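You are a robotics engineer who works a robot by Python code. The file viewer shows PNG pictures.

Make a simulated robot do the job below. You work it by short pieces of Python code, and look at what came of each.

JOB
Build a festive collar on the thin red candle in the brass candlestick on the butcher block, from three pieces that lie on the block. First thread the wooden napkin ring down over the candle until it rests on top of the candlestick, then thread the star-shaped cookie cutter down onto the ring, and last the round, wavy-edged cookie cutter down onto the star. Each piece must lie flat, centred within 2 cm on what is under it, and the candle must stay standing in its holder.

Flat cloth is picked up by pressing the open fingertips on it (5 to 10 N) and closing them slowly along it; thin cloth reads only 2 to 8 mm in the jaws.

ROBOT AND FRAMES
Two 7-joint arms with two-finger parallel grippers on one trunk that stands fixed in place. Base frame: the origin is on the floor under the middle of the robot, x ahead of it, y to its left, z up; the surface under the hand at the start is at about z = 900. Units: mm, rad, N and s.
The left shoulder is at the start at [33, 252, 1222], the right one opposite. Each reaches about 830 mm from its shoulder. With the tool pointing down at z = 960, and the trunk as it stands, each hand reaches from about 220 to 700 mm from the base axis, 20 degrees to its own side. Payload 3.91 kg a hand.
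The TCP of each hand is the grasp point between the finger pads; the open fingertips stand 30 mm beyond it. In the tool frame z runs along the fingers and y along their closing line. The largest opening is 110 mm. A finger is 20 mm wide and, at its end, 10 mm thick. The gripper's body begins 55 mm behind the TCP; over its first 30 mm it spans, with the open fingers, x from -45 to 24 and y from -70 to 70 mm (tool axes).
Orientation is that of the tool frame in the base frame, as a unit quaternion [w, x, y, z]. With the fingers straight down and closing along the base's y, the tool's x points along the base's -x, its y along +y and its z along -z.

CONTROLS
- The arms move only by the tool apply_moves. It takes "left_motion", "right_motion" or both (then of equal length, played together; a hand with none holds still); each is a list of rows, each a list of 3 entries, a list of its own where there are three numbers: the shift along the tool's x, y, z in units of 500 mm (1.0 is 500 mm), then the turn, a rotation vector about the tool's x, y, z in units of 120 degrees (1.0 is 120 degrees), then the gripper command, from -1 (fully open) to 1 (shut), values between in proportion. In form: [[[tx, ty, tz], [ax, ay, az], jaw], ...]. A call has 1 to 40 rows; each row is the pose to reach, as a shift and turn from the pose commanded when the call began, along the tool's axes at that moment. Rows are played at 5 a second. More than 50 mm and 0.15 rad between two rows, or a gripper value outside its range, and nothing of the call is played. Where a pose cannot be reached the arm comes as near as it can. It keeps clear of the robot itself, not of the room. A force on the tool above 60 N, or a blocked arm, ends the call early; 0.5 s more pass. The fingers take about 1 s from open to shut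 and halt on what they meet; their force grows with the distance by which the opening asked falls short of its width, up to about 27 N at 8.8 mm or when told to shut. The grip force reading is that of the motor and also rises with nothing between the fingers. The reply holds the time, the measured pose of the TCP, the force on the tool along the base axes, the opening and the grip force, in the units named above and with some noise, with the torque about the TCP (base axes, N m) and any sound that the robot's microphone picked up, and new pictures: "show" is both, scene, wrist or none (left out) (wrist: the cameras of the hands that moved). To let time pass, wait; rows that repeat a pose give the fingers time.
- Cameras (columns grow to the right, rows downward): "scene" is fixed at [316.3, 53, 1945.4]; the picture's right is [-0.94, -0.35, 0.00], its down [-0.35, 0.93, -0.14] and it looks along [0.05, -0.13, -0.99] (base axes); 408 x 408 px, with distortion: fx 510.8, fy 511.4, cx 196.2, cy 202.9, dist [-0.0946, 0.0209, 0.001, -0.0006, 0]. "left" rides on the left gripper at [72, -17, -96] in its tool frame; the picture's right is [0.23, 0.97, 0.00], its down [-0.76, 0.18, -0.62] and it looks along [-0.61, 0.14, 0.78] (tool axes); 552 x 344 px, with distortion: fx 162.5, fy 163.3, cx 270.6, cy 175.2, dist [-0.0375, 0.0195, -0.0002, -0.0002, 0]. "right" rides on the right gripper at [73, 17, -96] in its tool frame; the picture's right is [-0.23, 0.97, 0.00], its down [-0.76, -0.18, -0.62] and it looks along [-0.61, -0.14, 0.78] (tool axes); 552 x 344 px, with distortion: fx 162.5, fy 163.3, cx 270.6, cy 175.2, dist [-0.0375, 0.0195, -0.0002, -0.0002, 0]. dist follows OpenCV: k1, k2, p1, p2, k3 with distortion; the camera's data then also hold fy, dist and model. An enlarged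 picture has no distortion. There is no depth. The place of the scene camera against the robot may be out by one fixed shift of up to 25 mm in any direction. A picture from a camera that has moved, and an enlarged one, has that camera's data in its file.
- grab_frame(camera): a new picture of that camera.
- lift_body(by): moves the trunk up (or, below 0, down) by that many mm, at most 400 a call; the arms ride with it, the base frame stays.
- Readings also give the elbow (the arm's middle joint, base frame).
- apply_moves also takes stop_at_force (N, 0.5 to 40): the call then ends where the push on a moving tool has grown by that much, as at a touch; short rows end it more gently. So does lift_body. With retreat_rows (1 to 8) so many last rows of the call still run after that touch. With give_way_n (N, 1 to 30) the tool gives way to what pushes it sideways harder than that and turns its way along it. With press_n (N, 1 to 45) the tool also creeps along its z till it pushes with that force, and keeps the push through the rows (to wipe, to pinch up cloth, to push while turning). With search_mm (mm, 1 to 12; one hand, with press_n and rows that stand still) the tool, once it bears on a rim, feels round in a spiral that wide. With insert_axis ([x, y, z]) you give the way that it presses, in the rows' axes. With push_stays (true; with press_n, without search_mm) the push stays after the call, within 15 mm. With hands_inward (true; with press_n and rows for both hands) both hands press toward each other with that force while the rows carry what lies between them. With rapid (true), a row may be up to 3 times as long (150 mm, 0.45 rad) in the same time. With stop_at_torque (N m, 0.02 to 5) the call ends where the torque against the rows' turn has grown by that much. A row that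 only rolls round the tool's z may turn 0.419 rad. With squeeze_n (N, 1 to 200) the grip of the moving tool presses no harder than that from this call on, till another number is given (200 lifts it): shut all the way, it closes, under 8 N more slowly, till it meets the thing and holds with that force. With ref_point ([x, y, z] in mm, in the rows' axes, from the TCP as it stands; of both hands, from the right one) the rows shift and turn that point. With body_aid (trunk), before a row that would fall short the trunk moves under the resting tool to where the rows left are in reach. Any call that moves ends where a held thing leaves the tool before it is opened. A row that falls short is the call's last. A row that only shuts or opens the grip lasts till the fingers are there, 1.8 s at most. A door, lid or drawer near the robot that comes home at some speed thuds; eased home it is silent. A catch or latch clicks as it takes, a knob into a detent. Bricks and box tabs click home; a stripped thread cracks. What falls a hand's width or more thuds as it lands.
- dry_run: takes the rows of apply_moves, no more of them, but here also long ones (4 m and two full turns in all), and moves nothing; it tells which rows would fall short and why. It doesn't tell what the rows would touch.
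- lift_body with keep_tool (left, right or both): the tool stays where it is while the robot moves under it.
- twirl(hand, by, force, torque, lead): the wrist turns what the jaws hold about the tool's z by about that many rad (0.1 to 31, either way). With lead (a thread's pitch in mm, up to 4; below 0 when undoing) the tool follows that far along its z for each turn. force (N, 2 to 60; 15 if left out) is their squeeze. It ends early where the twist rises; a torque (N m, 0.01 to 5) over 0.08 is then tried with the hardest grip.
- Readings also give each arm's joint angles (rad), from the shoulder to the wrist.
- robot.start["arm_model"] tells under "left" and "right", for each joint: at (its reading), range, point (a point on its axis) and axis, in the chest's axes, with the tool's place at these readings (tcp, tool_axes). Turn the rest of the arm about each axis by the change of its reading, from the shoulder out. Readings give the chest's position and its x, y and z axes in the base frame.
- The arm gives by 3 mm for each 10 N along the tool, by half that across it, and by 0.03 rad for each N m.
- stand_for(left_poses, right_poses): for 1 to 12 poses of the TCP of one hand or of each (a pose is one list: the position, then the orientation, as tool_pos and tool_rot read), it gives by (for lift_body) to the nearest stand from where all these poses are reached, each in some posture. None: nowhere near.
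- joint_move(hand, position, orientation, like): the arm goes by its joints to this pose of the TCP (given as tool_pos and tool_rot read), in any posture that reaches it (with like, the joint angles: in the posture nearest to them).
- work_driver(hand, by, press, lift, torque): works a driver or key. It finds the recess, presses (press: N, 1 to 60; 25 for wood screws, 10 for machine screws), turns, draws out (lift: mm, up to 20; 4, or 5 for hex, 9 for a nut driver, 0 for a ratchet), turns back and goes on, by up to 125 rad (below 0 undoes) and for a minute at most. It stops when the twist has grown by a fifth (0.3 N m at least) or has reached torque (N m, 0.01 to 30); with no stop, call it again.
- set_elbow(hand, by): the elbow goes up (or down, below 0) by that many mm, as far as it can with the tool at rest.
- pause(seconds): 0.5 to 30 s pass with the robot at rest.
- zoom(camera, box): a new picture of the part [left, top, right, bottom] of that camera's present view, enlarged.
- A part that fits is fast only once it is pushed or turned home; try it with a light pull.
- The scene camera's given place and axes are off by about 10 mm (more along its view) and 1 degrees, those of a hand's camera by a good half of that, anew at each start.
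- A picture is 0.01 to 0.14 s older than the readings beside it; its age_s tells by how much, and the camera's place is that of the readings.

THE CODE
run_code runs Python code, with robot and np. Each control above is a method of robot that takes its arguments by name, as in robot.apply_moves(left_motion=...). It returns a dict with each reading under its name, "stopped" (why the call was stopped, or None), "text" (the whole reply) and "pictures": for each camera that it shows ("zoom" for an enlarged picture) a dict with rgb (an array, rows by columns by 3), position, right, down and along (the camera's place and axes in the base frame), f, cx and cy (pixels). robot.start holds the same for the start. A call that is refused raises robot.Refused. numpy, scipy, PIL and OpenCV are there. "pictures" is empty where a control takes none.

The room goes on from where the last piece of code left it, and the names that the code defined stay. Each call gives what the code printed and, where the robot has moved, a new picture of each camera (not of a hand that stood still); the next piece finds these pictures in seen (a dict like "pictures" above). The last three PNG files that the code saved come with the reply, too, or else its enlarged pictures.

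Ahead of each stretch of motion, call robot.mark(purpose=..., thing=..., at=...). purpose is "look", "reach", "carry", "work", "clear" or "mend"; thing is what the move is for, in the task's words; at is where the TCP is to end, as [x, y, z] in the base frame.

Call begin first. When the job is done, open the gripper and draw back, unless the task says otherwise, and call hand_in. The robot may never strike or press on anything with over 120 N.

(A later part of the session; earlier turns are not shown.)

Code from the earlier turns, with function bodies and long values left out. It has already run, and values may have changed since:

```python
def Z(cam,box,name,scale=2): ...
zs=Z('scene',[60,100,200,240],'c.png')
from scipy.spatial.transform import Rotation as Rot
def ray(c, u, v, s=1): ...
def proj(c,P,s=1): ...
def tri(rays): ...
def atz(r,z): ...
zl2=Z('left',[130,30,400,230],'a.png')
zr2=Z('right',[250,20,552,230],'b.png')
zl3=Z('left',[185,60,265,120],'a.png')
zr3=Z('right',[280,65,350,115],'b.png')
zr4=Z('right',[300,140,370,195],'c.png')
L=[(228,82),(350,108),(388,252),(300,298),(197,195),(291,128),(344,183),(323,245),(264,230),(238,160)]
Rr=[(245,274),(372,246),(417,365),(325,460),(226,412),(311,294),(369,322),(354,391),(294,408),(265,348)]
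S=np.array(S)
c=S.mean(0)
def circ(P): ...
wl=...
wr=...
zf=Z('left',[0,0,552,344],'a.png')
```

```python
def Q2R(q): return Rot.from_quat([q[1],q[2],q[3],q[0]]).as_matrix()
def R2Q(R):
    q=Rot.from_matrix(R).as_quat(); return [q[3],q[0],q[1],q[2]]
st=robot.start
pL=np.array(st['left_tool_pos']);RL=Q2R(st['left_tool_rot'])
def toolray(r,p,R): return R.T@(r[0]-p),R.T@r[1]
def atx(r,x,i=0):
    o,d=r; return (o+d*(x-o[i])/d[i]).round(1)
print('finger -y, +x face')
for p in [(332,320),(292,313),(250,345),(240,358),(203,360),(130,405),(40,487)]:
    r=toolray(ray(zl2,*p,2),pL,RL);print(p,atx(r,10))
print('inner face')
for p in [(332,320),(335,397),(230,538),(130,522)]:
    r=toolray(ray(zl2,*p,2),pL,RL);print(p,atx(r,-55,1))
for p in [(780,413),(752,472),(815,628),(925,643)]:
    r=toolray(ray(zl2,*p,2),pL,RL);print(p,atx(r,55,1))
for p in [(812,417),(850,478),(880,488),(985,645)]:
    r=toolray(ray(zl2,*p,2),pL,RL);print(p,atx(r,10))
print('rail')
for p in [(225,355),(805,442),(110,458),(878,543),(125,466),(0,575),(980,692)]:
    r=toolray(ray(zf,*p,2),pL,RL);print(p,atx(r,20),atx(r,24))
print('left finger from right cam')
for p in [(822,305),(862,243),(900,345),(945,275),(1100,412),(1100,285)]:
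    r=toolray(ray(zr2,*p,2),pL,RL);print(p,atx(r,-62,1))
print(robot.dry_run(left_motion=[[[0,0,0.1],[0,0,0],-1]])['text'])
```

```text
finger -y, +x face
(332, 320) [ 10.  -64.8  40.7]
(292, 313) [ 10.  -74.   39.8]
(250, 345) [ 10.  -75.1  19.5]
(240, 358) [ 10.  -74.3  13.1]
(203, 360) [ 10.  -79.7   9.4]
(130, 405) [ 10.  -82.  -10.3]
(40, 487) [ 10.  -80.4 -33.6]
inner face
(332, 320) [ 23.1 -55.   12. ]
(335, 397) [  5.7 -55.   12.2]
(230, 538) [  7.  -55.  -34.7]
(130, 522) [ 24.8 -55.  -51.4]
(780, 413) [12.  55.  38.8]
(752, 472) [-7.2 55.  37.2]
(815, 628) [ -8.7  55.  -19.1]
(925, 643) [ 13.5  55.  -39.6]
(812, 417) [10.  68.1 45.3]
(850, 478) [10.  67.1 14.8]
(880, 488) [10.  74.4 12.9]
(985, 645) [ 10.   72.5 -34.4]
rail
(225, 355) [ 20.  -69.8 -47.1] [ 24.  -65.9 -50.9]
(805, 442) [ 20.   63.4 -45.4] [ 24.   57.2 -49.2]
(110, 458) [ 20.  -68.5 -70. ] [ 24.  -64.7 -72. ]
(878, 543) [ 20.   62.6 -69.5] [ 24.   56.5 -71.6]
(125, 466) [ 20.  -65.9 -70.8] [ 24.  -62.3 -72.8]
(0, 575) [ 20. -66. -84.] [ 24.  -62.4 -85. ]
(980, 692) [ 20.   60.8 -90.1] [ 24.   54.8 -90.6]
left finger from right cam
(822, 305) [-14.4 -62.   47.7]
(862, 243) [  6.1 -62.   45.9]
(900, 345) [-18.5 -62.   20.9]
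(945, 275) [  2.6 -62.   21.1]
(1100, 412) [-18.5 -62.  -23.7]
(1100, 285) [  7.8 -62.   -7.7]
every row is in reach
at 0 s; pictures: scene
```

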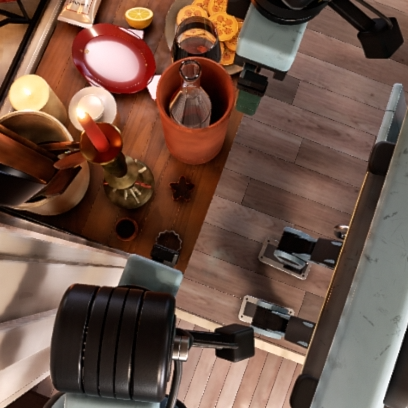

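```python
from scipy.spatial.transform import Slerp
from scipy.interpolate import CubicSpline, PchipInterpolator
def Rtool(th,ph,roll=0):
    th,ph=np.radians([th,ph]); h=np.array([np.cos(ph),np.sin(ph),0]);up=np.array([0,0,1.])
    zt=h*np.sin(th)-up*np.cos(th); xt=h*np.cos(th)+up*np.sin(th)
    return np.c_[xt,np.cross(zt,xt),zt]@Rot.from_rotvec([0,0,np.radians(roll)]).as_matrix()
def jaw(w): return float(np.clip(1-2*w/110,-1,1))
def rows_from(p0,R0,poses):
    return [[(R0.T@(p-p0)/500).tolist(),(Rot.from_matrix(R0.T@R).as_rotvec()/np.radians(120)).tolist(),jaw(w)] for p,R,w in poses]
AM=st['arm_model']
def fk(side,q,rd):
    m=AM[side];R=np.eye(3);t=np.zeros(3);P=[];A=[]
    for i in range(7):
        pt=np.array(m['point'][i]);ax=np.array(m['axis'][i]);ax=ax/np.linalg.norm(ax)
        P.append(R@pt+t);A.append(R@ax)
        Ri=Rot.from_rotvec(ax*(q[i]-m['at'][i])).as_matrix()
        t=R@(pt-Ri@pt)+t;R=R@Ri
    C=np.array(rd['chest axes']).T;c=np.array(rd['chest position'])
    return C@(R@np.array(m['tcp'])+t)+c, C@R@np.array(m['tool_axes']).T, np.array(P)@C.T+c, np.array(A)@C.T
def ik(side,q,p,R,rd):
    q=np.array(q,float);lim=np.array(AM[side]['range'])
    for _ in range(60):
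        pp,RR,P,A=fk(side,q,rd)
        e=np.r_[(p-pp)/300,Rot.from_matrix(R@RR.T).as_rotvec()]
        if np.linalg.norm(e)<1e-4:break
        J=np.r_[np.cross(A,pp-P).T/300,A.T]
        q=np.clip(q+J.T@np.linalg.solve(J@J.T+1e-3*np.eye(6),e),lim[:,0],lim[:,1])
    return q,np.linalg.norm(e),P
print(fk('left',st['left_joint angles'],st)[:2])
print(Rtool(0,0,180).round(2))
# way: key points (s, xyz, theta, phi, roll)
keys=np.array([[0,344,121.4,1397.4,0,0,180],[0.35,338,75,1270,8,0,105],[0.7,362,25,1110,28,6,28],[1,418,16,975,45,12,0]])
sp=PchipInterpolator(keys[:,0],keys[:,1:])
q=st['left_joint angles'];poses=[]
for s in np.linspace(0,1,15)[1:]:
    v=sp(s);R=Rtool(*v[3:]);q,e,P=ik('left',q,v[:3],R,st);poses.append((v[:3],R,66))
    print(v.round(0),q.round(2),round(e,3),'elb',P[3].round(0),'wr',P[5].round(0))
extra=[((451,23,918),45,12),((430,15,1050),45,5),((420,-10,1250),45,-10),((440,-35,1370),45,-20),((478,-58,1385),45,-25),((478,-58,1255),45,-25)]
for p,a,b in extra:
    p=np.array(p,float);R=Rtool(a,b);q,e,P=ik('left',q,p,R,st);poses.append((p,R,66))
    print(p,q.round(2),round(e,3),'elb',P[3].round(0),'wr',P[5].round(0))
d=robot.dry_run(left_motion=rows_from(pL,RL,poses));print(d)
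```

```text
(array([ 345.03198833,  120.61974634, 1396.89038882]), array([[-9.99997096e-01,  1.84445361e-03, -5.40267698e-04],
       [ 1.78711923e-03,  9.99998159e-01,  6.77556859e-04],
       [ 5.41537849e-04,  6.70229925e-04, -9.99998440e-01]]))
[[-1. -0.  0.]
 [-0.  1.  0.]
 [ 0.  0. -1.]]
[3.410e+02 1.120e+02 1.374e+03 1.000e+00 0.000e+00 1.650e+02] [ 2.63  0.49 -1.48  1.65 -0.82  1.91 -1.55] 0.0 elb [ 251.  381. 1440.] wr [ 338.  112. 1564.]
[ 339.  103. 1349.    2.    0.  150.] [ 2.65  0.49 -1.56  1.73 -0.83  1.81 -1.27] 0.0 elb [ 247.  383. 1443.] wr [ 332.  103. 1539.]
[ 338.   93. 1323.    4.    0.  134.] [ 2.68  0.49 -1.63  1.82 -0.84  1.7  -0.99] 0.0 elb [ 242.  383. 1447.] wr [ 325.   93. 1513.]
[ 338.   84. 1296.    6.    0.  119.] [ 2.71  0.48 -1.7   1.9  -0.87  1.59 -0.7 ] 0.0 elb [ 239.  380. 1452.] wr [ 318.   84. 1485.]
[ 338.   74. 1267.    8.    0.  103.] [ 2.74  0.46 -1.78  1.97 -0.91  1.46 -0.4 ] 0.0 elb [ 236.  373. 1458.] wr [ 311.   74. 1455.]
[3.400e+02 6.300e+01 1.236e+03 1.100e+01 1.000e+00 8.700e+01] [ 2.77  0.41 -1.86  2.05 -0.96  1.33 -0.05] 0.0 elb [ 232.  360. 1468.] wr [ 302.   62. 1423.]
[ 344.   50. 1204.   15.    2.   69.] [ 2.81  0.34 -1.96  2.11 -1.04  1.17  0.36] 0.0 elb [ 228.  336. 1480.] wr [ 293.   49. 1387.]
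[ 349.   39. 1170.   20.    3.   52.] [ 2.85  0.23 -2.06  2.16 -1.14  1.02  0.79] 0.0 elb [ 223.  301. 1492.] wr [ 285.   35. 1349.]
[ 356.   29. 1136.   25.    5.   37.] [ 2.89  0.09 -2.16  2.2  -1.26  0.87  1.22] 0.0 elb [ 218.  257. 1500.] wr [ 277.   23. 1309.]
[ 364.   24. 1104.   29.    6.   26.] [ 2.91 -0.05 -2.25  2.22 -1.4   0.75  1.62] 0.0 elb [ 213.  211. 1501.] wr [ 272.   14. 1270.]
[ 373.   21. 1071.   33.    8.   17.] [ 2.9  -0.2  -2.33  2.21 -1.57  0.68  2.01] 0.0 elb [ 212.  164. 1490.] wr [ 271.    7. 1231.]
[ 386.   18. 1039.   37.    9.   10.] [ 2.85 -0.33 -2.39  2.18 -1.74  0.68  2.37] 0.0 elb [ 219.  124. 1468.] wr [ 273.    0. 1191.]
[ 401.   17. 1007.   41.   10.    4.] [ 2.73 -0.4  -2.44  2.13 -1.88  0.77  2.63] 0.0 elb [ 243.  104. 1436.] wr [ 279.   -6. 1150.]
[418.  16. 975.  45.  12.  -0.] [ 2.55 -0.4  -2.48  2.06 -1.99  0.94  2.76] 0.0 elb [ 279.  105. 1395.] wr [ 287.  -12. 1109.]
[451.  23. 918.] [ 2.3  -0.34 -2.57  1.91 -2.13  1.01  2.72] 0.0 elb [ 322.  124. 1333.] wr [ 320.   -5. 1052.]
[ 430.   15. 1050.] [ 2.69 -0.21 -2.38  2.13 -1.97  0.9   2.51] 0.0 elb [ 263.  162. 1447.] wr [ 296.    3. 1184.]
[ 420.  -10. 1250.] [ 2.97  0.15 -2.09  2.05 -1.49  0.9   1.67] 0.0 elb [ 193.  277. 1514.] wr [ 288.   13. 1384.]
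[ 440.  -35. 1370.] [ 2.96  0.21 -1.95  1.71 -1.19  1.    1.1 ] 0.0 elb [ 190.  293. 1514.] wr [ 314.   11. 1504.]
[ 478.  -58. 1385.] [ 2.86  0.15 -1.92  1.51 -1.17  1.    0.91] 0.0 elb [ 220.  275. 1498.] wr [ 3.560e+02 -1.000e+00  1.519e+03]
[ 478.  -58. 1255.] [ 2.83  0.11 -2.12  1.81 -1.44  0.72  1.28] 0.0 elb [ 233.  263. 1490.] wr [ 3.560e+02 -1.000e+00  1.389e+03]
{'stopped': None, 'text': 'left hand would fall short: row 13, 14, 15, 16, 17 (row 13: joint 7 at its end (1 is at the shoulder); short by 7.0 mm and 1.257 rad; another posture of the arm reaches the last pose; with body_aid the robot looks for a place from which the rows are in reach)', 'left hand would fall short': 'row 13, 14, 15, 16, 17 (row 13: joint 7 at its end (1 is at the shoulder); short by 7.0 mm and 1.257 rad; another posture of the arm reaches the last pose; with body_aid the robot looks for a place from which the rows are in reach)', 'pictures': {}}
at 0 s; pictures: scene
```

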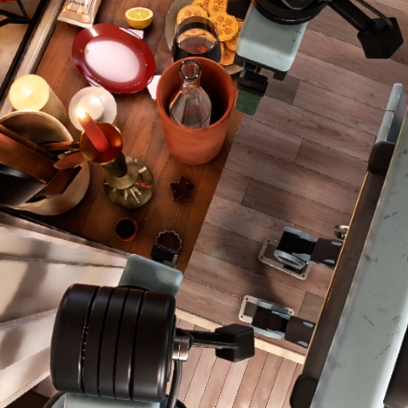

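```python
rng=np.random.default_rng(0)
def family(side,p,R,rd,n=150):
    lim=np.array(AM[side]['range']);out=[]
    for _ in range(n):
        q0=rng.uniform(lim[:,0],lim[:,1]);q,e,P=ik(side,q0,np.array(p,float),R,rd)
        if e<1e-3: out.append((q,P))
    out.sort(key=lambda a:(a[0][5]>0,a[1][3][2]))
    last=None
    for q,P in out:
        k=(q[5]>0,int(P[3][2]//60))
        if k!=last: print('  ',q.round(2),P[3].round(0))
        last=k
np.set_printoptions(suppress=True,linewidth=150)
for nm,p,a,b in [('ring',(451,23,918),45,12),('above',(478,-58,1385),45,-20),('down',(478,-58,1255),45,-20),('star',(371,-76,918),45,-36),('wavy',(361,22,918),45,-15)]:
    print(nm);family('left',p,Rtool(a,b),st,80)
```

```text
ring
   [ 0.61 -0.03 -0.85  1.91 -0.46 -1.72 -2.22] [159. 219. 913.]
   [ 1.07  0.21 -1.32  1.91  0.03 -1.84 -1.67] [273. 294. 993.]
   [ 1.29  0.25 -1.54  1.91  0.24 -1.81 -1.43] [ 314.  304. 1046.]
   [ 1.88  0.08 -2.14  1.91  0.73 -1.5  -0.85] [ 368.  253. 1215.]
   [ 2.3  -0.34 -2.57  1.91  1.01 -1.01 -0.42] [ 322.  124. 1333.]
   [ 0.48 -0.16 -0.72  1.91  2.54  1.62  0.75] [119. 179. 907.]
   [ 1.33  0.25 -1.58  1.91 -2.86  1.8   1.76] [ 320.  304. 1057.]
   [ 1.71  0.17 -1.96  1.91 -2.55  1.63  2.13] [ 361.  280. 1162.]
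   [ 1.91  0.06 -2.17  1.91 -2.39  1.48  2.32] [ 368.  247. 1223.]
   [ 2.12 -0.12 -2.38  1.91 -2.24  1.26  2.52] [ 356.  192. 1287.]
   [ 2.3  -0.34 -2.57  1.91 -2.13  1.01  2.72] [ 322.  124. 1333.]
above
   [ 2.   -0.1  -0.74  1.5   0.84 -2.01 -2.3 ] [ 356.  198. 1293.]
   [ 2.12  0.   -0.92  1.5   1.05 -1.87 -2.2 ] [ 350.  229. 1327.]
   [ 2.4   0.14 -1.3   1.5   1.41 -1.56 -2.08] [ 315.  271. 1401.]
   [ 2.57  0.17 -1.52  1.5   1.59 -1.37 -2.07] [ 284.  279. 1441.]
   [ 2.97  0.08 -2.05  1.5   2.09 -0.95 -2.2 ] [ 193.  252. 1515.]
   [ 2.   -0.1  -0.74  1.5  -2.3   2.01  0.84] [ 356.  198. 1293.]
   [ 2.3   0.11 -1.18  1.5  -1.84  1.66  1.04] [ 329.  261. 1378.]
   [ 2.52  0.17 -1.46  1.5  -1.6   1.42  1.07] [ 293.  278. 1431.]
   [ 2.69  0.17 -1.69  1.5  -1.41  1.24  1.06] [ 258.  277. 1468.]
   [ 2.91  0.11 -1.97  1.5  -1.15  1.01  0.98] [ 209.  261. 1506.]
down
   [ 1.98  0.15 -1.19  1.8   1.03 -1.68 -1.97] [ 363.  275. 1276.]
   [ 2.22  0.21 -1.44  1.8   1.22 -1.45 -1.86] [ 342.  293. 1343.]
   [ 2.79  0.11 -2.05  1.8   1.64 -0.84 -1.76] [ 243.  262. 1482.]
   [ 1.69 -0.03 -0.87  1.8  -2.44  1.96  0.93] [ 365.  220. 1187.]
   [ 1.85  0.09 -1.05  1.8  -2.24  1.8   1.09] [ 367.  256. 1238.]
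   [ 2.    0.16 -1.21  1.8  -2.1   1.66  1.18] [ 362.  277. 1281.]
   [ 2.3   0.22 -1.53  1.8  -1.87  1.37  1.31] [ 332.  295. 1366.]
   [ 2.72  0.14 -1.98  1.8  -1.56  0.92  1.38] [ 258.  271. 1468.]
star
   [ 0.38 -0.09 -0.83  2.07 -0.14 -1.43 -2.96] [ 86. 201. 895.]
   [ 0.17 -0.3  -0.67  2.07 -0.25 -1.37  3.  ] [ 23. 135. 909.]
   [ 0.95  0.23 -1.33  2.07  0.14 -1.43 -2.26] [244. 299. 966.]
   [ 1.23  0.26 -1.59  2.07  0.24 -1.37 -1.96] [ 302.  308. 1030.]
   [ 1.55  0.21 -1.88  2.07  0.34 -1.28 -1.63] [ 348.  292. 1116.]
   [ 1.69  0.16 -2.    2.07  0.37 -1.22 -1.48] [ 360.  277. 1155.]
   [ 2.21 -0.25 -2.44  2.07  0.39 -0.95 -0.73] [ 339.  151. 1312.]
   [ 1.66  0.17 -1.97  2.07 -2.78  1.24  1.63] [ 358.  281. 1146.]
   [ 1.85  0.07 -2.14  2.07 -2.75  1.15  1.86] [ 367.  250. 1205.]
   [ 2.27 -0.32 -2.48  2.07 -2.77  0.91  2.53] [ 326.  129. 1327.]
wavy
   [ 0.22 -0.01 -0.75  2.27 -0.37 -1.5  -2.79] [ 35. 229. 888.]
   [ 1.13  0.42 -1.56  2.27  0.09 -1.67 -1.75] [ 271.  360. 1012.]
   [ 1.25  0.42 -1.67  2.27  0.14 -1.65 -1.62] [ 294.  359. 1041.]
   [ 2.3  -0.3  -2.56  2.27  0.5  -1.15 -0.34] [ 327.  138. 1334.]
   [ 0.24  0.02 -0.77  2.27  2.78  1.51  0.39] [ 43. 237. 888.]
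   [ 0.06 -0.2  -0.63  2.27  2.7   1.39  0.11] [-13. 169. 901.]
   [ 1.74  0.26 -2.11  2.27 -2.79  1.52  2.02] [ 358.  313. 1169.]
   [ 2.04  0.02 -2.37  2.27 -2.68  1.36  2.39] [ 365.  239. 1262.]
   [ 2.27 -0.26 -2.54  2.27 -2.64  1.18  2.75] [ 334.  151. 1328.]
at 0 s; pictures: none, as the robot has not moved
```

```python
def path(keys,n,w):
    keys=np.array(keys,float);sp=PchipInterpolator(keys[:,0],keys[:,1:])
    return [(sp(s)[:3],Rtool(*sp(s)[3:]),w) for s in np.linspace(0,1,n+1)[1:]]
def tail(th,ph):
    R=Rtool(th,ph);g=np.array([465,26,904.])
    ex=[(g-20*R[:,2],th,ph),((430,15,1050),th,ph-5),((420,-10,1250),th,-10),((440,-35,1370),th,-20),((478,-58,1385),th,-25),((478,-58,1255),th,-25)]
    return [(np.array(p,float),Rtool(a,b),66) for p,a,b in ex]
for nm,keys,th,ph in [
 ('early tilt',[[0,344,121.4,1397.4,0,0,180],[0.35,365,60,1290,28,0,100],[0.7,400,22,1120,45,6,20],[1,418,16,975,45,12,0]],45,12),
 ('early tilt ph5',[[0,344,121.4,1397.4,0,0,180],[0.35,365,60,1290,28,0,100],[0.7,400,22,1120,45,3,20],[1,418,16,975,45,5,0]],45,5),
 ('50',[[0,344,121.4,1397.4,0,0,180],[0.35,365,60,1290,30,0,100],[0.7,400,22,1120,50,6,20],[1,418,16,975,50,12,0]],50,12),
 ('40',[[0,344,121.4,1397.4,0,0,180],[0.35,365,60,1290,15,0,100],[0.7,400,22,1120,30,6,20],[1,428,16,975,40,12,0]],40,12),
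 ('late',[[0,344,121.4,1397.4,0,0,180],[0.35,350,60,1270,3,0,100],[0.7,380,22,1100,15,3,20],[1,428,16,975,38,10,0]],40,10),
 ]:
    P_=path(keys,14,66)+tail(th,ph)
    print(nm,robot.dry_run(left_motion=rows_from(pL,RL,P_))['text'])
for ps in ([((451,23,918),45,12)],[((451,23,918),45,12),((478,-58,1385),45,-20),((371,-76,918),45,-36),((361,22,918),45,-15)]):
    print(robot.stand_for(left_poses=[list(p)+R2Q(Rtool(a,b)) for p,a,b in ps])['text'])
```

```text
early tilt left hand would fall short: row 12, 13, 14, 15, 16, 17 (row 12: joint 7 at its end (1 is at the shoulder); short by 8.0 mm and 1.396 rad; another posture of the arm reaches the last pose; with body_aid the robot looks for a place from which the rows are in reach)
early tilt ph5 left hand would fall short: row 13, 14, 15, 16 (row 13: joint 7 at its end (1 is at the shoulder); short by 7.0 mm and 1.292 rad; another posture of the arm reaches the last pose; with body_aid the robot looks for a place from which the rows are in reach)
50 left hand would fall short: row 12, 13, 14, 15, 16, 17 (row 12: joint 7 at its end (1 is at the shoulder); short by 8.0 mm and 1.326 rad; another posture of the arm reaches the last pose; with body_aid the robot looks for a place from which the rows are in reach)
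40 left hand would fall short: row 12, 13, 14, 15, 16, 17 (row 12: joint 7 at its end (1 is at the shoulder); short by 9.0 mm and 1.484 rad; another posture of the arm reaches the last pose; with body_aid the robot looks for a place from which the rows are in reach)
late left hand would fall short: row 12, 13, 14, 15, 16, 17 (row 12: joint 7 at its end (1 is at the shoulder); short by 8.0 mm and 1.536 rad; another posture of the arm reaches the last pose; with body_aid the robot looks for a place from which the rows are in reach)
by: 0.0
by: 0.0
at 0 s; pictures: scene
```

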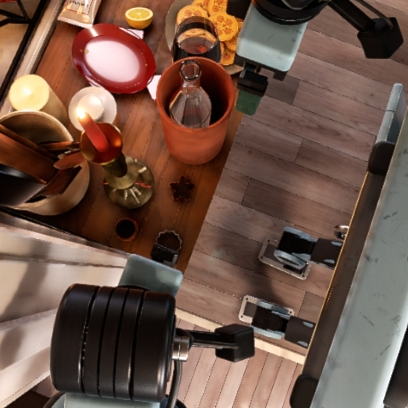

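```python
def boxpts(x,y,z,n=(3,7,3)):
    return np.array(np.meshgrid(np.linspace(*x,n[0]),np.linspace(*y,n[1]),np.linspace(*z,n[2]))).reshape(3,-1).T
def grip_pts(w,side='left'):
    s=-1 if side=='left' else 1
    P=[boxpts((-45,24),(-62,62),(-105,-55),(4,9,4)),boxpts((58,98),(s*17-18,s*17+18),(-130,-88))]
    for k in (-1,1):
        P+= [boxpts((-10,10),(k*w/2,k*(w/2+10)),(5,30),(2,2,3)),boxpts((-12,12),(k*w/2,k*(w/2+17)),(-55,5),(2,2,5))]
    a=np.linspace(0,2*np.pi,12,endpoint=False)
    for zz,r in ((-125,45),(-160,55),(-190,62),(-230,50)): P.append(np.c_[r*np.cos(a),r*np.sin(a),np.full(12,zz)])
    return np.vstack(P)
def dcyl(P,c,r,z0,z1):
    dr=np.linalg.norm(P[:,:2]-c,axis=1)-r; dz=np.maximum(z0-P[:,2],P[:,2]-z1)
    return np.where((dr<0)&(dz<0),np.maximum(dr,dz),np.hypot(np.maximum(dr,0),np.maximum(dz,0)))
def dbox(P,lo,hi):
    d=np.maximum(np.array(lo)-P,P-np.array(hi)); return np.linalg.norm(np.maximum(d,0),axis=1)+np.minimum(d.max(1),0)
CAN=np.array([494.,-61]);COOL=np.array([410.,-198]);ZT=887
def obst(P):
    return {'frame':np.minimum(dbox(P,(437,76,0),(900,275,2200)),dbox(P,(420,145,0),(900,195,2200))).min(),
     'stick':min(dcyl(P,CAN,53,ZT,ZT+8).min(),dcyl(P,CAN,35,ZT,ZT+25).min(),dcyl(P,CAN,20,ZT,1220).min(),dcyl(P,CAN,33,1005,1025).min(),dcyl(P,CAN,31,1205,1225).min()),
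     'candle':dcyl(P,CAN,10,1220,1345).min(),
     'cooler':min(dcyl(P,COOL,64,ZT,1010).min(),dcyl(P,COOL,72,1010,1135).min(),dcyl(P,COOL,18,1100,1248).min()),
     'block':dbox(P,(322,-600,0),(800,68,ZT)).min(),
     'rhand':min(dbox(P,(298,-243,1413),(367,-103,1550)).min(),dcyl(P,np.array([322,-173]),62,1550,1690).min(),dbox(P,(224,-175,1525),(300,-138,1575)).min())}
def clear(p,R,w,links=None):
    o=obst(grip_pts(w)@R.T+p)
    if links is not None:
        Lp=np.vstack([np.linspace(links[1],links[3],6),np.linspace(links[3],links[5],8)])
        o2=obst(Lp); o={k:min(o[k],o2[k]-55) for k in o}
    return {k:int(v) for k,v in o.items()}
q0=np.array(st['left_joint angles'])
Rr_=Rtool(45,12)
for tgt,like in [((400,12,1010),[1.9,0.15,-2.1,2.1,-2.3,1.45,2.1]),((400,12,1010),[1.7,0.2,-1.9,2.1,0.7,-1.6,-1.2])]:
    q1,e,P=ik('left',like,np.array(tgt,float),Rr_,st);print(q1.round(2),e)
    for s in np.linspace(0,1,11):
        p,R,P,A=fk('left',q0+(q1-q0)*s,st);print(round(s,1),p.round(0),R[:,2].round(2),P[3].round(0),clear(p,R,110,P))
```

```text
[ 2.01  0.08 -1.95  2.13 -2.22  1.7   2.31] 2.0472253052265206e-06
0.0 [ 345.  121. 1397.] [-0.  0. -1.] [ 256.  376. 1438.] {'frame': 21, 'stick': 206, 'candle': 172, 'cooler': 269, 'block': 423, 'rhand': 151}
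0.1 [ 373.  111. 1353.] [ 0.06  0.1  -0.99] [ 273.  364. 1426.] {'frame': 6, 'stick': 148, 'candle': 127, 'cooler': 241, 'block': 423, 'rhand': 129}
0.2 [ 397.  104. 1309.] [ 0.12  0.2  -0.97] [ 289.  351. 1412.] {'frame': -17, 'stick': 111, 'candle': 103, 'cooler': 219, 'block': 387, 'rhand': 87}
0.3 [ 415.   97. 1266.] [ 0.19  0.28 -0.94] [ 304.  339. 1397.] {'frame': -25, 'stick': 99, 'candle': 88, 'cooler': 168, 'block': 346, 'rhand': 87}
0.4 [ 429.   90. 1224.] [ 0.26  0.34 -0.9 ] [ 318.  326. 1381.] {'frame': -33, 'stick': 59, 'candle': 46, 'cooler': 146, 'block': 290, 'rhand': 66}
0.5 [ 438.   82. 1184.] [ 0.34  0.38 -0.86] [ 330.  314. 1364.] {'frame': -41, 'stick': 21, 'candle': 24, 'cooler': 127, 'block': 239, 'rhand': 68}
0.6 [ 442.   72. 1146.] [ 0.43  0.39 -0.81] [ 340.  301. 1345.] {'frame': -46, 'stick': 3, 'candle': 22, 'cooler': 121, 'block': 195, 'rhand': 94}
0.7 [ 441.   60. 1109.] [ 0.51  0.37 -0.77] [ 349.  289. 1325.] {'frame': -37, 'stick': 8, 'candle': 30, 'cooler': 94, 'block': 157, 'rhand': 122}
0.8 [ 433.   46. 1074.] [ 0.59  0.33 -0.74] [ 356.  277. 1305.] {'frame': -30, 'stick': 25, 'candle': 50, 'cooler': 77, 'block': 127, 'rhand': 155}
0.9 [ 420.   30. 1041.] [ 0.65  0.25 -0.72] [ 362.  264. 1284.] {'frame': -7, 'stick': 22, 'candle': 84, 'cooler': 71, 'block': 106, 'rhand': 188}
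1.0 [ 400.   12. 1010.] [ 0.69  0.15 -0.71] [ 365.  252. 1263.] {'frame': 16, 'stick': 23, 'candle': 130, 'cooler': 63, 'block': 94, 'rhand': 220}
[ 1.79  0.15 -1.77  2.13  0.76 -1.89 -1.  ] 1.6237672813809715e-06
0.0 [ 345.  121. 1397.] [-0.  0. -1.] [ 256.  376. 1438.] {'frame': 21, 'stick': 206, 'candle': 172, 'cooler': 269, 'block': 423, 'rhand': 151}
0.1 [ 336.   35. 1362.] [-0.16 -0.32 -0.93] [ 277.  366. 1421.] {'frame': 9, 'stick': 174, 'candle': 132, 'cooler': 187, 'block': 423, 'rhand': 74}
0.2 [ 323.  -41. 1349.] [-0.31 -0.6  -0.74] [ 296.  356. 1401.] {'frame': -2, 'stick': 171, 'candle': 106, 'cooler': 145, 'block': 400, 'rhand': 16}
0.3 [ 321. -102. 1350.] [-0.35 -0.81 -0.47] [ 313.  345. 1380.] {'frame': -4, 'stick': 147, 'candle': 84, 'cooler': 128, 'block': 404, 'rhand': -2}
0.4 [ 341. -146. 1350.] [-0.25 -0.95 -0.2 ] [ 328.  335. 1356.] {'frame': 0, 'stick': 128, 'candle': 46, 'cooler': 114, 'block': 405, 'rhand': 15}
0.5 [ 380. -171. 1333.] [-0.01 -1.   -0.03] [ 341.  325. 1332.] {'frame': 0, 'stick': 81, 'candle': 32, 'cooler': 79, 'block': 390, 'rhand': 17}
0.6 [ 424. -175. 1287.] [ 0.29 -0.96 -0.03] [ 351.  314. 1306.] {'frame': 3, 'stick': 17, 'candle': 25, 'cooler': 38, 'block': 343, 'rhand': 50}
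0.7 [ 457. -158. 1215.] [ 0.56 -0.81 -0.17] [ 359.  304. 1279.] {'frame': 9, 'stick': -6, 'candle': 9, 'cooler': -15, 'block': 274, 'rhand': 114}
0.8 [ 464. -117. 1131.] [ 0.72 -0.56 -0.41] [ 364.  293. 1251.] {'frame': 12, 'stick': -16, 'candle': 26, 'cooler': -1, 'block': 197, 'rhand': 165}
0.9 [ 443.  -57. 1056.] [ 0.75 -0.23 -0.62] [ 366.  283. 1223.] {'frame': 16, 'stick': 22, 'candle': 66, 'cooler': 0, 'block': 125, 'rhand': 193}
1.0 [ 400.   12. 1010.] [ 0.69  0.15 -0.71] [ 366.  273. 1194.] {'frame': 15, 'stick': 23, 'candle': 130, 'cooler': 63, 'block': 94, 'rhand': 220}
at 0 s; pictures: none, as the robot has not moved
```

```python
for r in (20,40,60,90):
    keys=[[0,344,121.4,1397.4,0,0,180],[0.35,338,75,1270,8,0,125],[0.7,362,25,1110,28,6,r+10],[1,451,23,918,45,12,r]]
    print(r,robot.dry_run(left_motion=rows_from(pL,RL,path(keys,20,66)))['text'][:150])
for zz in (1200,1150,1100,1050):
    keys=[[0,344,121.4,1397.4,0,0,180],[0.5,338,65,(1397+zz)/2,15,0,90],[1,385,10,zz,45,5,0]]
    print(zz,robot.dry_run(left_motion=rows_from(pL,RL,path(keys,24,66)))['text'][:150])
keys=[[0,344,121.4,1397.4,0,0,180],[0.5,338,35,1200,15,-15,90],[1,371,-76,918,45,-36,0]]
print('star',robot.dry_run(left_motion=rows_from(pL,RL,path(keys,24,66)))['text'][:150])
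keys=[[0,344,121.4,1397.4,0,0,180],[0.4,338,35,1400,15,-15,90],[0.8,478,-58,1385,45,-25,0],[1,478,-58,1250,45,-25,0]]
print('candle',robot.dry_run(left_motion=rows_from(pL,RL,path(keys,24,66)))['text'][:150])
```

```text
20 every row is in reach
40 every row is in reach
60 every row is in reach
90 every row is in reach
1200 left hand would fall short: row 24 (row 24: joint 6, 7 at its end (1 is at the shoulder); short by 4.0 mm and 1.431 rad; another posture of the arm re
1150 left hand would fall short: row 24 (row 24: joint 6, 7 at its end (1 is at the shoulder); short by 4.0 mm and 1.361 rad; another posture of the arm re
1100 left hand would fall short: row 24 (row 24: joint 7 at its end (1 is at the shoulder); short by 3.0 mm and 1.292 rad; another posture of the arm reach
1050 left hand would fall short: row 24 (row 24: joint 7 at its end (1 is at the shoulder); short by 4.0 mm and 1.169 rad; another posture of the arm reach
star every row is in reach
candle every row is in reach
at 0 s; pictures: scene
```

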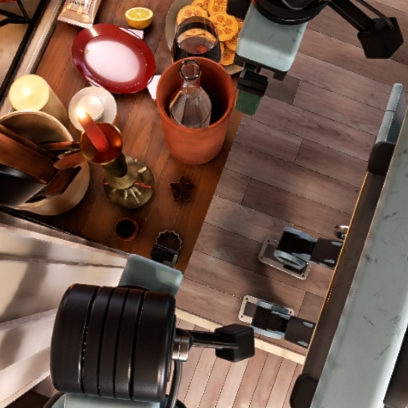

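```python
def rows_from(p0,R0,poses):
    out=[];prev=np.zeros(3)
    for p,R,w in poses:
        rv=Rot.from_matrix(R0.T@R).as_rotvec();n=np.linalg.norm(rv)
        if n>1e-6:
            alt=rv/n*(n-2*np.pi)
            if np.linalg.norm(alt-prev)<np.linalg.norm(rv-prev): rv=alt
        prev=rv
        out.append([(R0.T@(p-p0)/500).tolist(),(rv/np.radians(120)).tolist(),jaw(w)])
    return out
keys=[[0,344,121.4,1397.4,0,0,180],[0.35,338,75,1270,8,0,105],[0.7,362,25,1110,28,6,28],[1,418,16,975,45,12,0]]
print(robot.dry_run(left_motion=rows_from(pL,RL,path(keys,14,66)+tail(45,12)))['text'])
def timed(keys,w0,w1,dmax=32,amax=0.125,nmin=3):
    """keys: s,x,y,z,theta,phi,roll -> evenly paced poses with eased ends"""
    keys=np.array(keys,float);sp=PchipInterpolator(keys[:,0],keys[:,1:])
    ss=np.linspace(keys[0,0],keys[-1,0],400);V=sp(ss);Rs=Rot.from_matrix([Rtool(*v[3:]) for v in V])
    c=np.r_[0,np.cumsum(np.maximum(np.linalg.norm(np.diff(V[:,:3],axis=0),axis=1)/dmax,(Rs[:-1].inv()*Rs[1:]).magnitude()/amax)+1e-9)]
    n=nmin
    while True:
        i=np.arange(n);st_=np.minimum(1,np.minimum((i+1)/2.5,(n-i)/3.2))
        if st_.sum()>=c[-1]:break
        n+=1
    t=np.cumsum(st_)/st_.sum()
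    out=[]
    for tt in t:
        v=sp(np.interp(tt*c[-1],c,ss));out.append((v[:3],Rtool(*v[3:]),w0+(w1-w0)*min(1,tt*1.4)))
    return out
def check(poses,rd,every=2):
    q=rd['left_joint angles']
    for i,(p,R,w) in enumerate(poses):
        q,e,P=ik('left',q,p,R,rd)
        if i%every==0 or i==len(poses)-1: print(i,p.round(0),'elb',P[3].round(0),q[4:].round(2),clear(p,R,w),'links',clear(p,R,w,P)['frame'])
keys1=[[0,344,121.4,1397.4,0,0,180],[0.35,330,60,1280,12,0,112],[0.7,348,12,1150,32,6,45],[1,385,8,1050,45,12,0]]
P1=timed(keys1,110,66,amax=0.135);print(len(P1));check(P1,st)
print(robot.dry_run(left_motion=rows_from(pL,RL,P1+tail(45,12)))['text'])
# keep high-res start views for calibration
def Zq(cam,box): return robot.zoom(camera=cam, box=box)['pictures']['zoom']
f0a=Z('left',[160,105,230,165],'a.png');f0b=Z('left',[305,135,375,195],'b.png')
sc_top=Z('scene',[65,100,135,170],'c.png')
```

```text
every row is in reach
28
0 [ 343.  118. 1393.] elb [ 254.  377. 1439.] [-0.83  1.99 -1.77] {'frame': 26, 'stick': 202, 'candle': 169, 'cooler': 266, 'block': 475, 'rhand': 149} links 26
2 [ 338.  105. 1370.] elb [ 250.  379. 1443.] [-0.83  1.89 -1.51] {'frame': 37, 'stick': 180, 'candle': 153, 'cooler': 248, 'block': 453, 'rhand': 138} links 37
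4 [ 334.   92. 1345.] elb [ 244.  378. 1448.] [-0.85  1.77 -1.23] {'frame': 39, 'stick': 158, 'candle': 143, 'cooler': 231, 'block': 429, 'rhand': 119} links 39
6 [ 331.   78. 1320.] elb [ 240.  375. 1454.] [-0.87  1.65 -0.94] {'frame': 38, 'stick': 141, 'candle': 139, 'cooler': 219, 'block': 400, 'rhand': 89} links 38
8 [ 330.   66. 1293.] elb [ 235.  368. 1462.] [-0.91  1.53 -0.64] {'frame': 41, 'stick': 125, 'candle': 133, 'cooler': 209, 'block': 369, 'rhand': 66} links 41
10 [ 330.   54. 1267.] elb [ 230.  357. 1470.] [-0.96  1.41 -0.34] {'frame': 50, 'stick': 114, 'candle': 130, 'cooler': 189, 'block': 339, 'rhand': 56} links 50
12 [ 332.   42. 1241.] elb [ 225.  340. 1481.] [-1.03  1.29 -0.02] {'frame': 53, 'stick': 108, 'candle': 129, 'cooler': 165, 'block': 311, 'rhand': 59} links 53
14 [ 336.   31. 1216.] elb [ 220.  317. 1491.] [-1.1   1.18  0.32] {'frame': 54, 'stick': 107, 'candle': 126, 'cooler': 148, 'block': 283, 'rhand': 72} links 54
16 [ 340.   21. 1190.] elb [ 213.  287. 1501.] [-1.19  1.07  0.68] {'frame': 57, 'stick': 110, 'candle': 111, 'cooler': 133, 'block': 256, 'rhand': 76} links 57
18 [ 345.   14. 1164.] elb [ 206.  252. 1508.] [-1.29  0.97  1.05] {'frame': 58, 'stick': 101, 'candle': 103, 'cooler': 118, 'block': 230, 'rhand': 86} links 58
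20 [ 351.   11. 1136.] elb [ 200.  215. 1509.] [-1.4   0.89  1.46] {'frame': 54, 'stick': 92, 'candle': 104, 'cooler': 103, 'block': 205, 'rhand': 103} links 54
22 [ 360.   10. 1108.] elb [ 199.  176. 1502.] [-1.53  0.84  1.88] {'frame': 49, 'stick': 85, 'candle': 106, 'cooler': 86, 'block': 180, 'rhand': 128} links 49
24 [ 372.    8. 1079.] elb [ 206.  140. 1485.] [-1.66  0.84  2.29] {'frame': 44, 'stick': 73, 'candle': 107, 'cooler': 75, 'block': 156, 'rhand': 154} links 44
26 [ 383.    8. 1055.] elb [ 217.  117. 1466.] [-1.75  0.87  2.59] {'frame': 39, 'stick': 51, 'candle': 116, 'cooler': 72, 'block': 138, 'rhand': 178} links 39
27 [ 385.    8. 1050.] elb [ 220.  112. 1461.] [-1.76  0.88  2.65] {'frame': 38, 'stick': 47, 'candle': 119, 'cooler': 72, 'block': 134, 'rhand': 183} links 38
every row is in reach
a.png {'position': array([ 271. ,  103.5, 1493.7]), 'right': array([-0.2264,  0.974 , -0.0009]), 'down': array([0.7613, 0.1776, 0.6237]), 'along': array([ 0.6076,  0.1405, -0.7817]), 'f': 925.6, 'cx': 711.8, 'cy': 404.2, 'age_s': 0.031} (347, 552, 3)
b.png {'position': array([ 271. ,  103.5, 1493.7]), 'right': array([-0.2264,  0.974 , -0.0009]), 'down': array([0.7613, 0.1776, 0.6237]), 'along': array([ 0.6076,  0.1405, -0.7817]), 'f': 931.2, 'cx': -126.1, 'cy': 232.0, 'age_s': 0.031} (347, 552, 3)
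c.png {'position': array([ 316.3,   53. , 1945.4]), 'right': array([-0.9351, -0.3545,  0.    ]), 'down': array([-0.3509,  0.9257, -0.1415]), 'along': array([ 0.0502, -0.1323, -0.9899]), 'f': 2926.6, 'cx': 758.9, 'cy': 595.8, 'age_s': 0.041} (408, 408, 3)
at 0 s; pictures: scene, a.png, b.png, c.png
```

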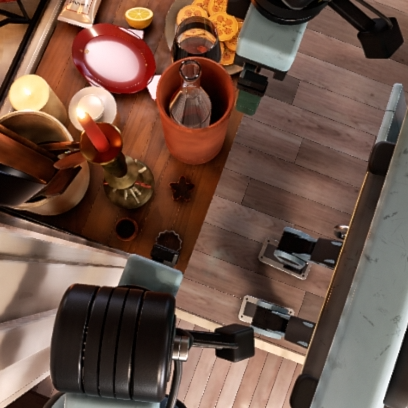

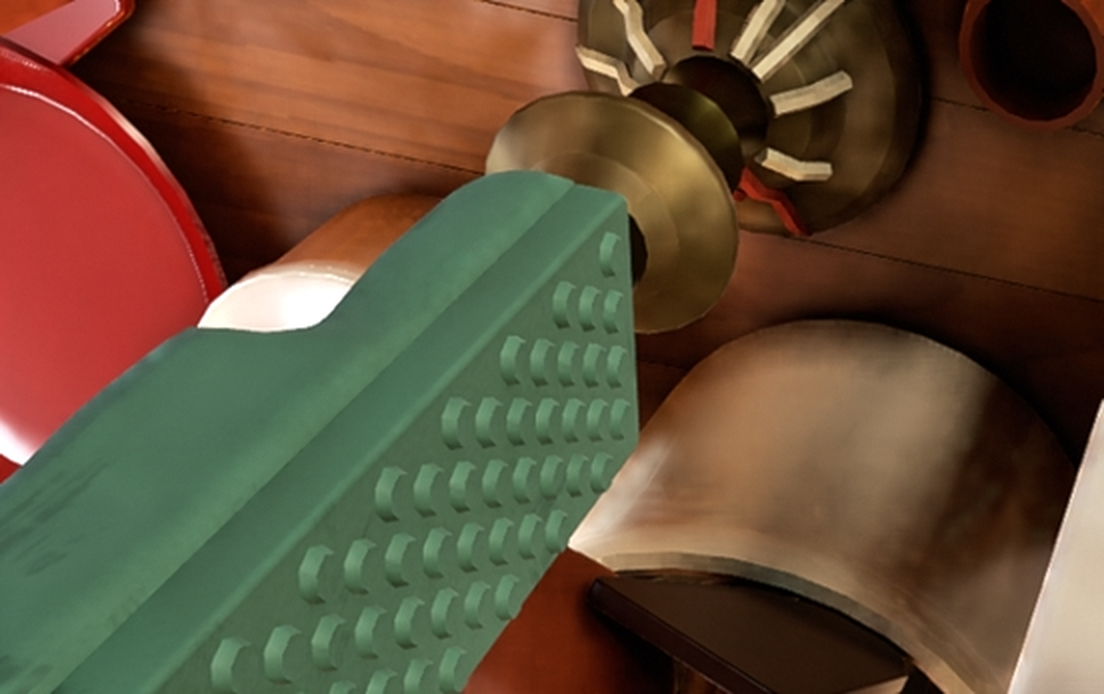

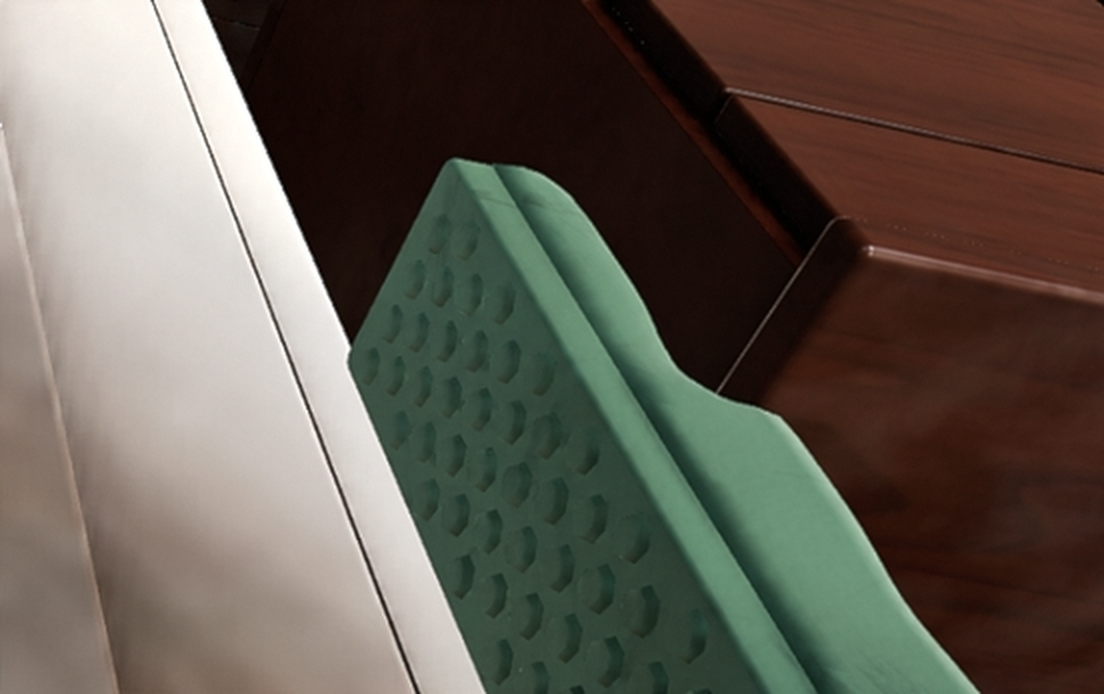

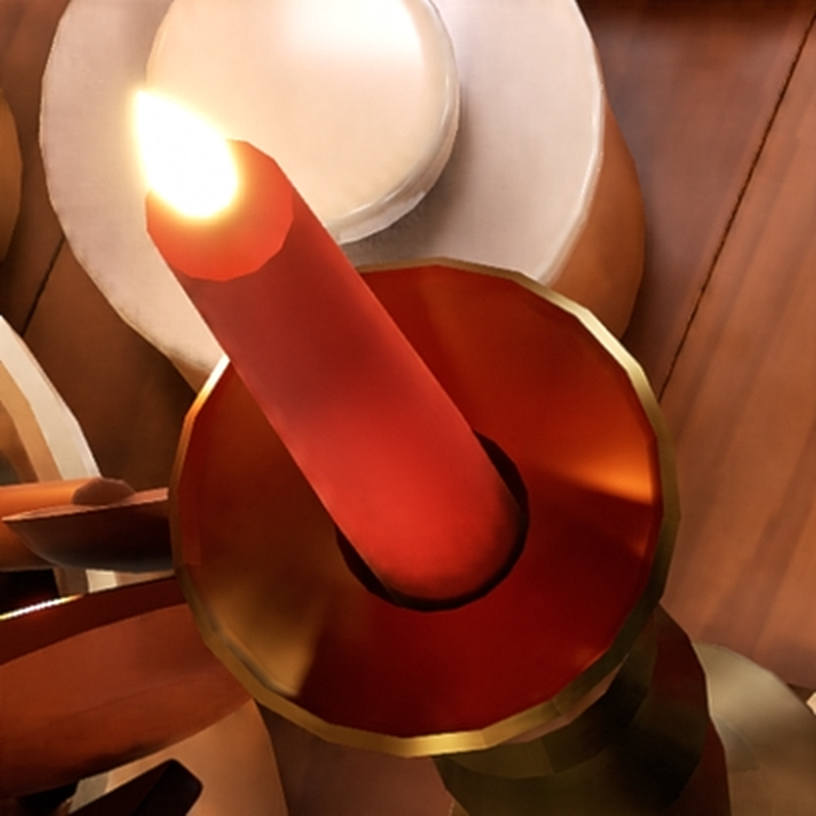

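```python
cmd=[pL.copy(),RL.copy()]
log=[]
def go(poses,**kw):
    global rd
    rd=robot.apply_moves(left_motion=rows_from(cmd[0],cmd[1],poses),**kw)
    if rd['stopped'] is None: cmd[0],cmd[1]=np.array(poses[-1][0]),poses[-1][1]
    else: cmd[0],cmd[1]=np.array(rd['left_tool_pos']),Q2R(rd['left_tool_rot'])
    log.append(rd);print(rd['text'])
    print('aim',poses[-1][0].round(1),'rot err',Rot.from_matrix(Q2R(rd['left_tool_rot'])@poses[-1][1].T).as_rotvec().round(4))
    return rd
robot.mark(purpose="reach",thing="wooden napkin ring",at=[385,8,1050])
r1=go(P1)
```

```text
clock: 6.1
left_tool_pos: [385.4, 6.9, 1050.4]
left_tool_rot: [-0.04, 0.92, 0.097, 0.378]
left_contact_force: [-0.2, -0.6, -0.3]
left_wrist_torque: [0.04, 0.04, 0.02]
left_finger_gap: 66.2
left_grasp_force: 0.0
left_joint angles: [2.454, -0.091, -2.119, 2.169, -1.918, 1.349, 2.503]
left_elbow: [313.2, 198.5, 1395.6]
right_tool_pos: [322.0, -173.2, 1443.8]
right_tool_rot: [0.0, 0.0, 1.0, 0.0]
right_contact_force: [0.1, 0.1, 0.5]
right_wrist_torque: [0.0, 0.0, -0.04]
right_finger_gap: 109.7
right_grasp_force: 0.1
right_joint angles: [2.925, 0.552, -1.745, 1.499, -0.651, 2.009, -2.059]
right_elbow: [177.4, -402.2, 1482.0]
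left joints allow a turn about the tool's z of: [0.873, -0.873]
trunk travel left (down, up): [-476.0, 38.0]
chest position: [14.2, -0.2, 1227.4]
chest axes: [[0.9615, 0.0, -0.275], [0.0, 1.0, 0.0], [0.275, 0.0, 0.9615]]
aim [ 385.    8. 1050.] rot err [-0.0009  0.0056  0.0008]
at 6 s; pictures: scene, left
```

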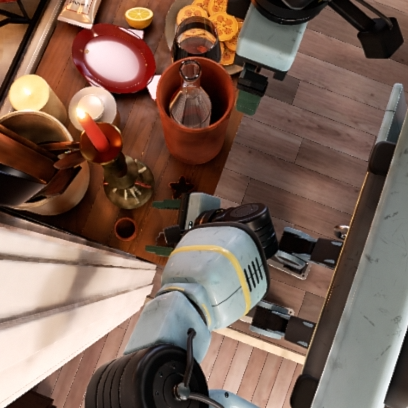

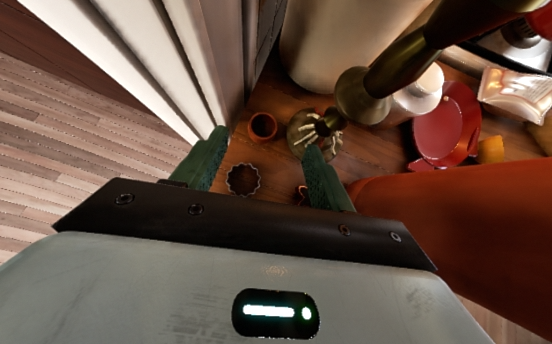

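```python
v1a=Z('left',[195,105,300,170],'a.png');v1b=Z('left',[215,150,315,210],'b.png');v1c=Z('left',[275,100,360,165],'c.png')
```

```text
a.png {'position': array([ 365.1,   20.7, 1169.9]), 'right': array([ 0.3612, -0.9188,  0.1592]), 'down': array([-0.9208, -0.3785, -0.0951]), 'along': array([ 0.1476, -0.1123, -0.9827]), 'f': 846.1, 'cx': 397.9, 'cy': 370.6, 'age_s': 0.048} (347, 552, 3)
b.png {'position': array([ 365.1,   20.7, 1169.9]), 'right': array([ 0.3612, -0.9188,  0.1592]), 'down': array([-0.9208, -0.3785, -0.0951]), 'along': array([ 0.1476, -0.1123, -0.9827]), 'f': 892.2, 'cx': 306.9, 'cy': 146.6, 'age_s': 0.048} (347, 552, 3)
c.png {'position': array([ 365.1,   20.7, 1169.9]), 'right': array([ 0.3612, -0.9188,  0.1592]), 'down': array([-0.9208, -0.3785, -0.0951]), 'along': array([ 0.1476, -0.1123, -0.9827]), 'f': 856.3, 'cx': 25.4, 'cy': 399.9, 'age_s': 0.048} (347, 552, 3)
at 6 s; pictures: a.png, b.png, c.png
```

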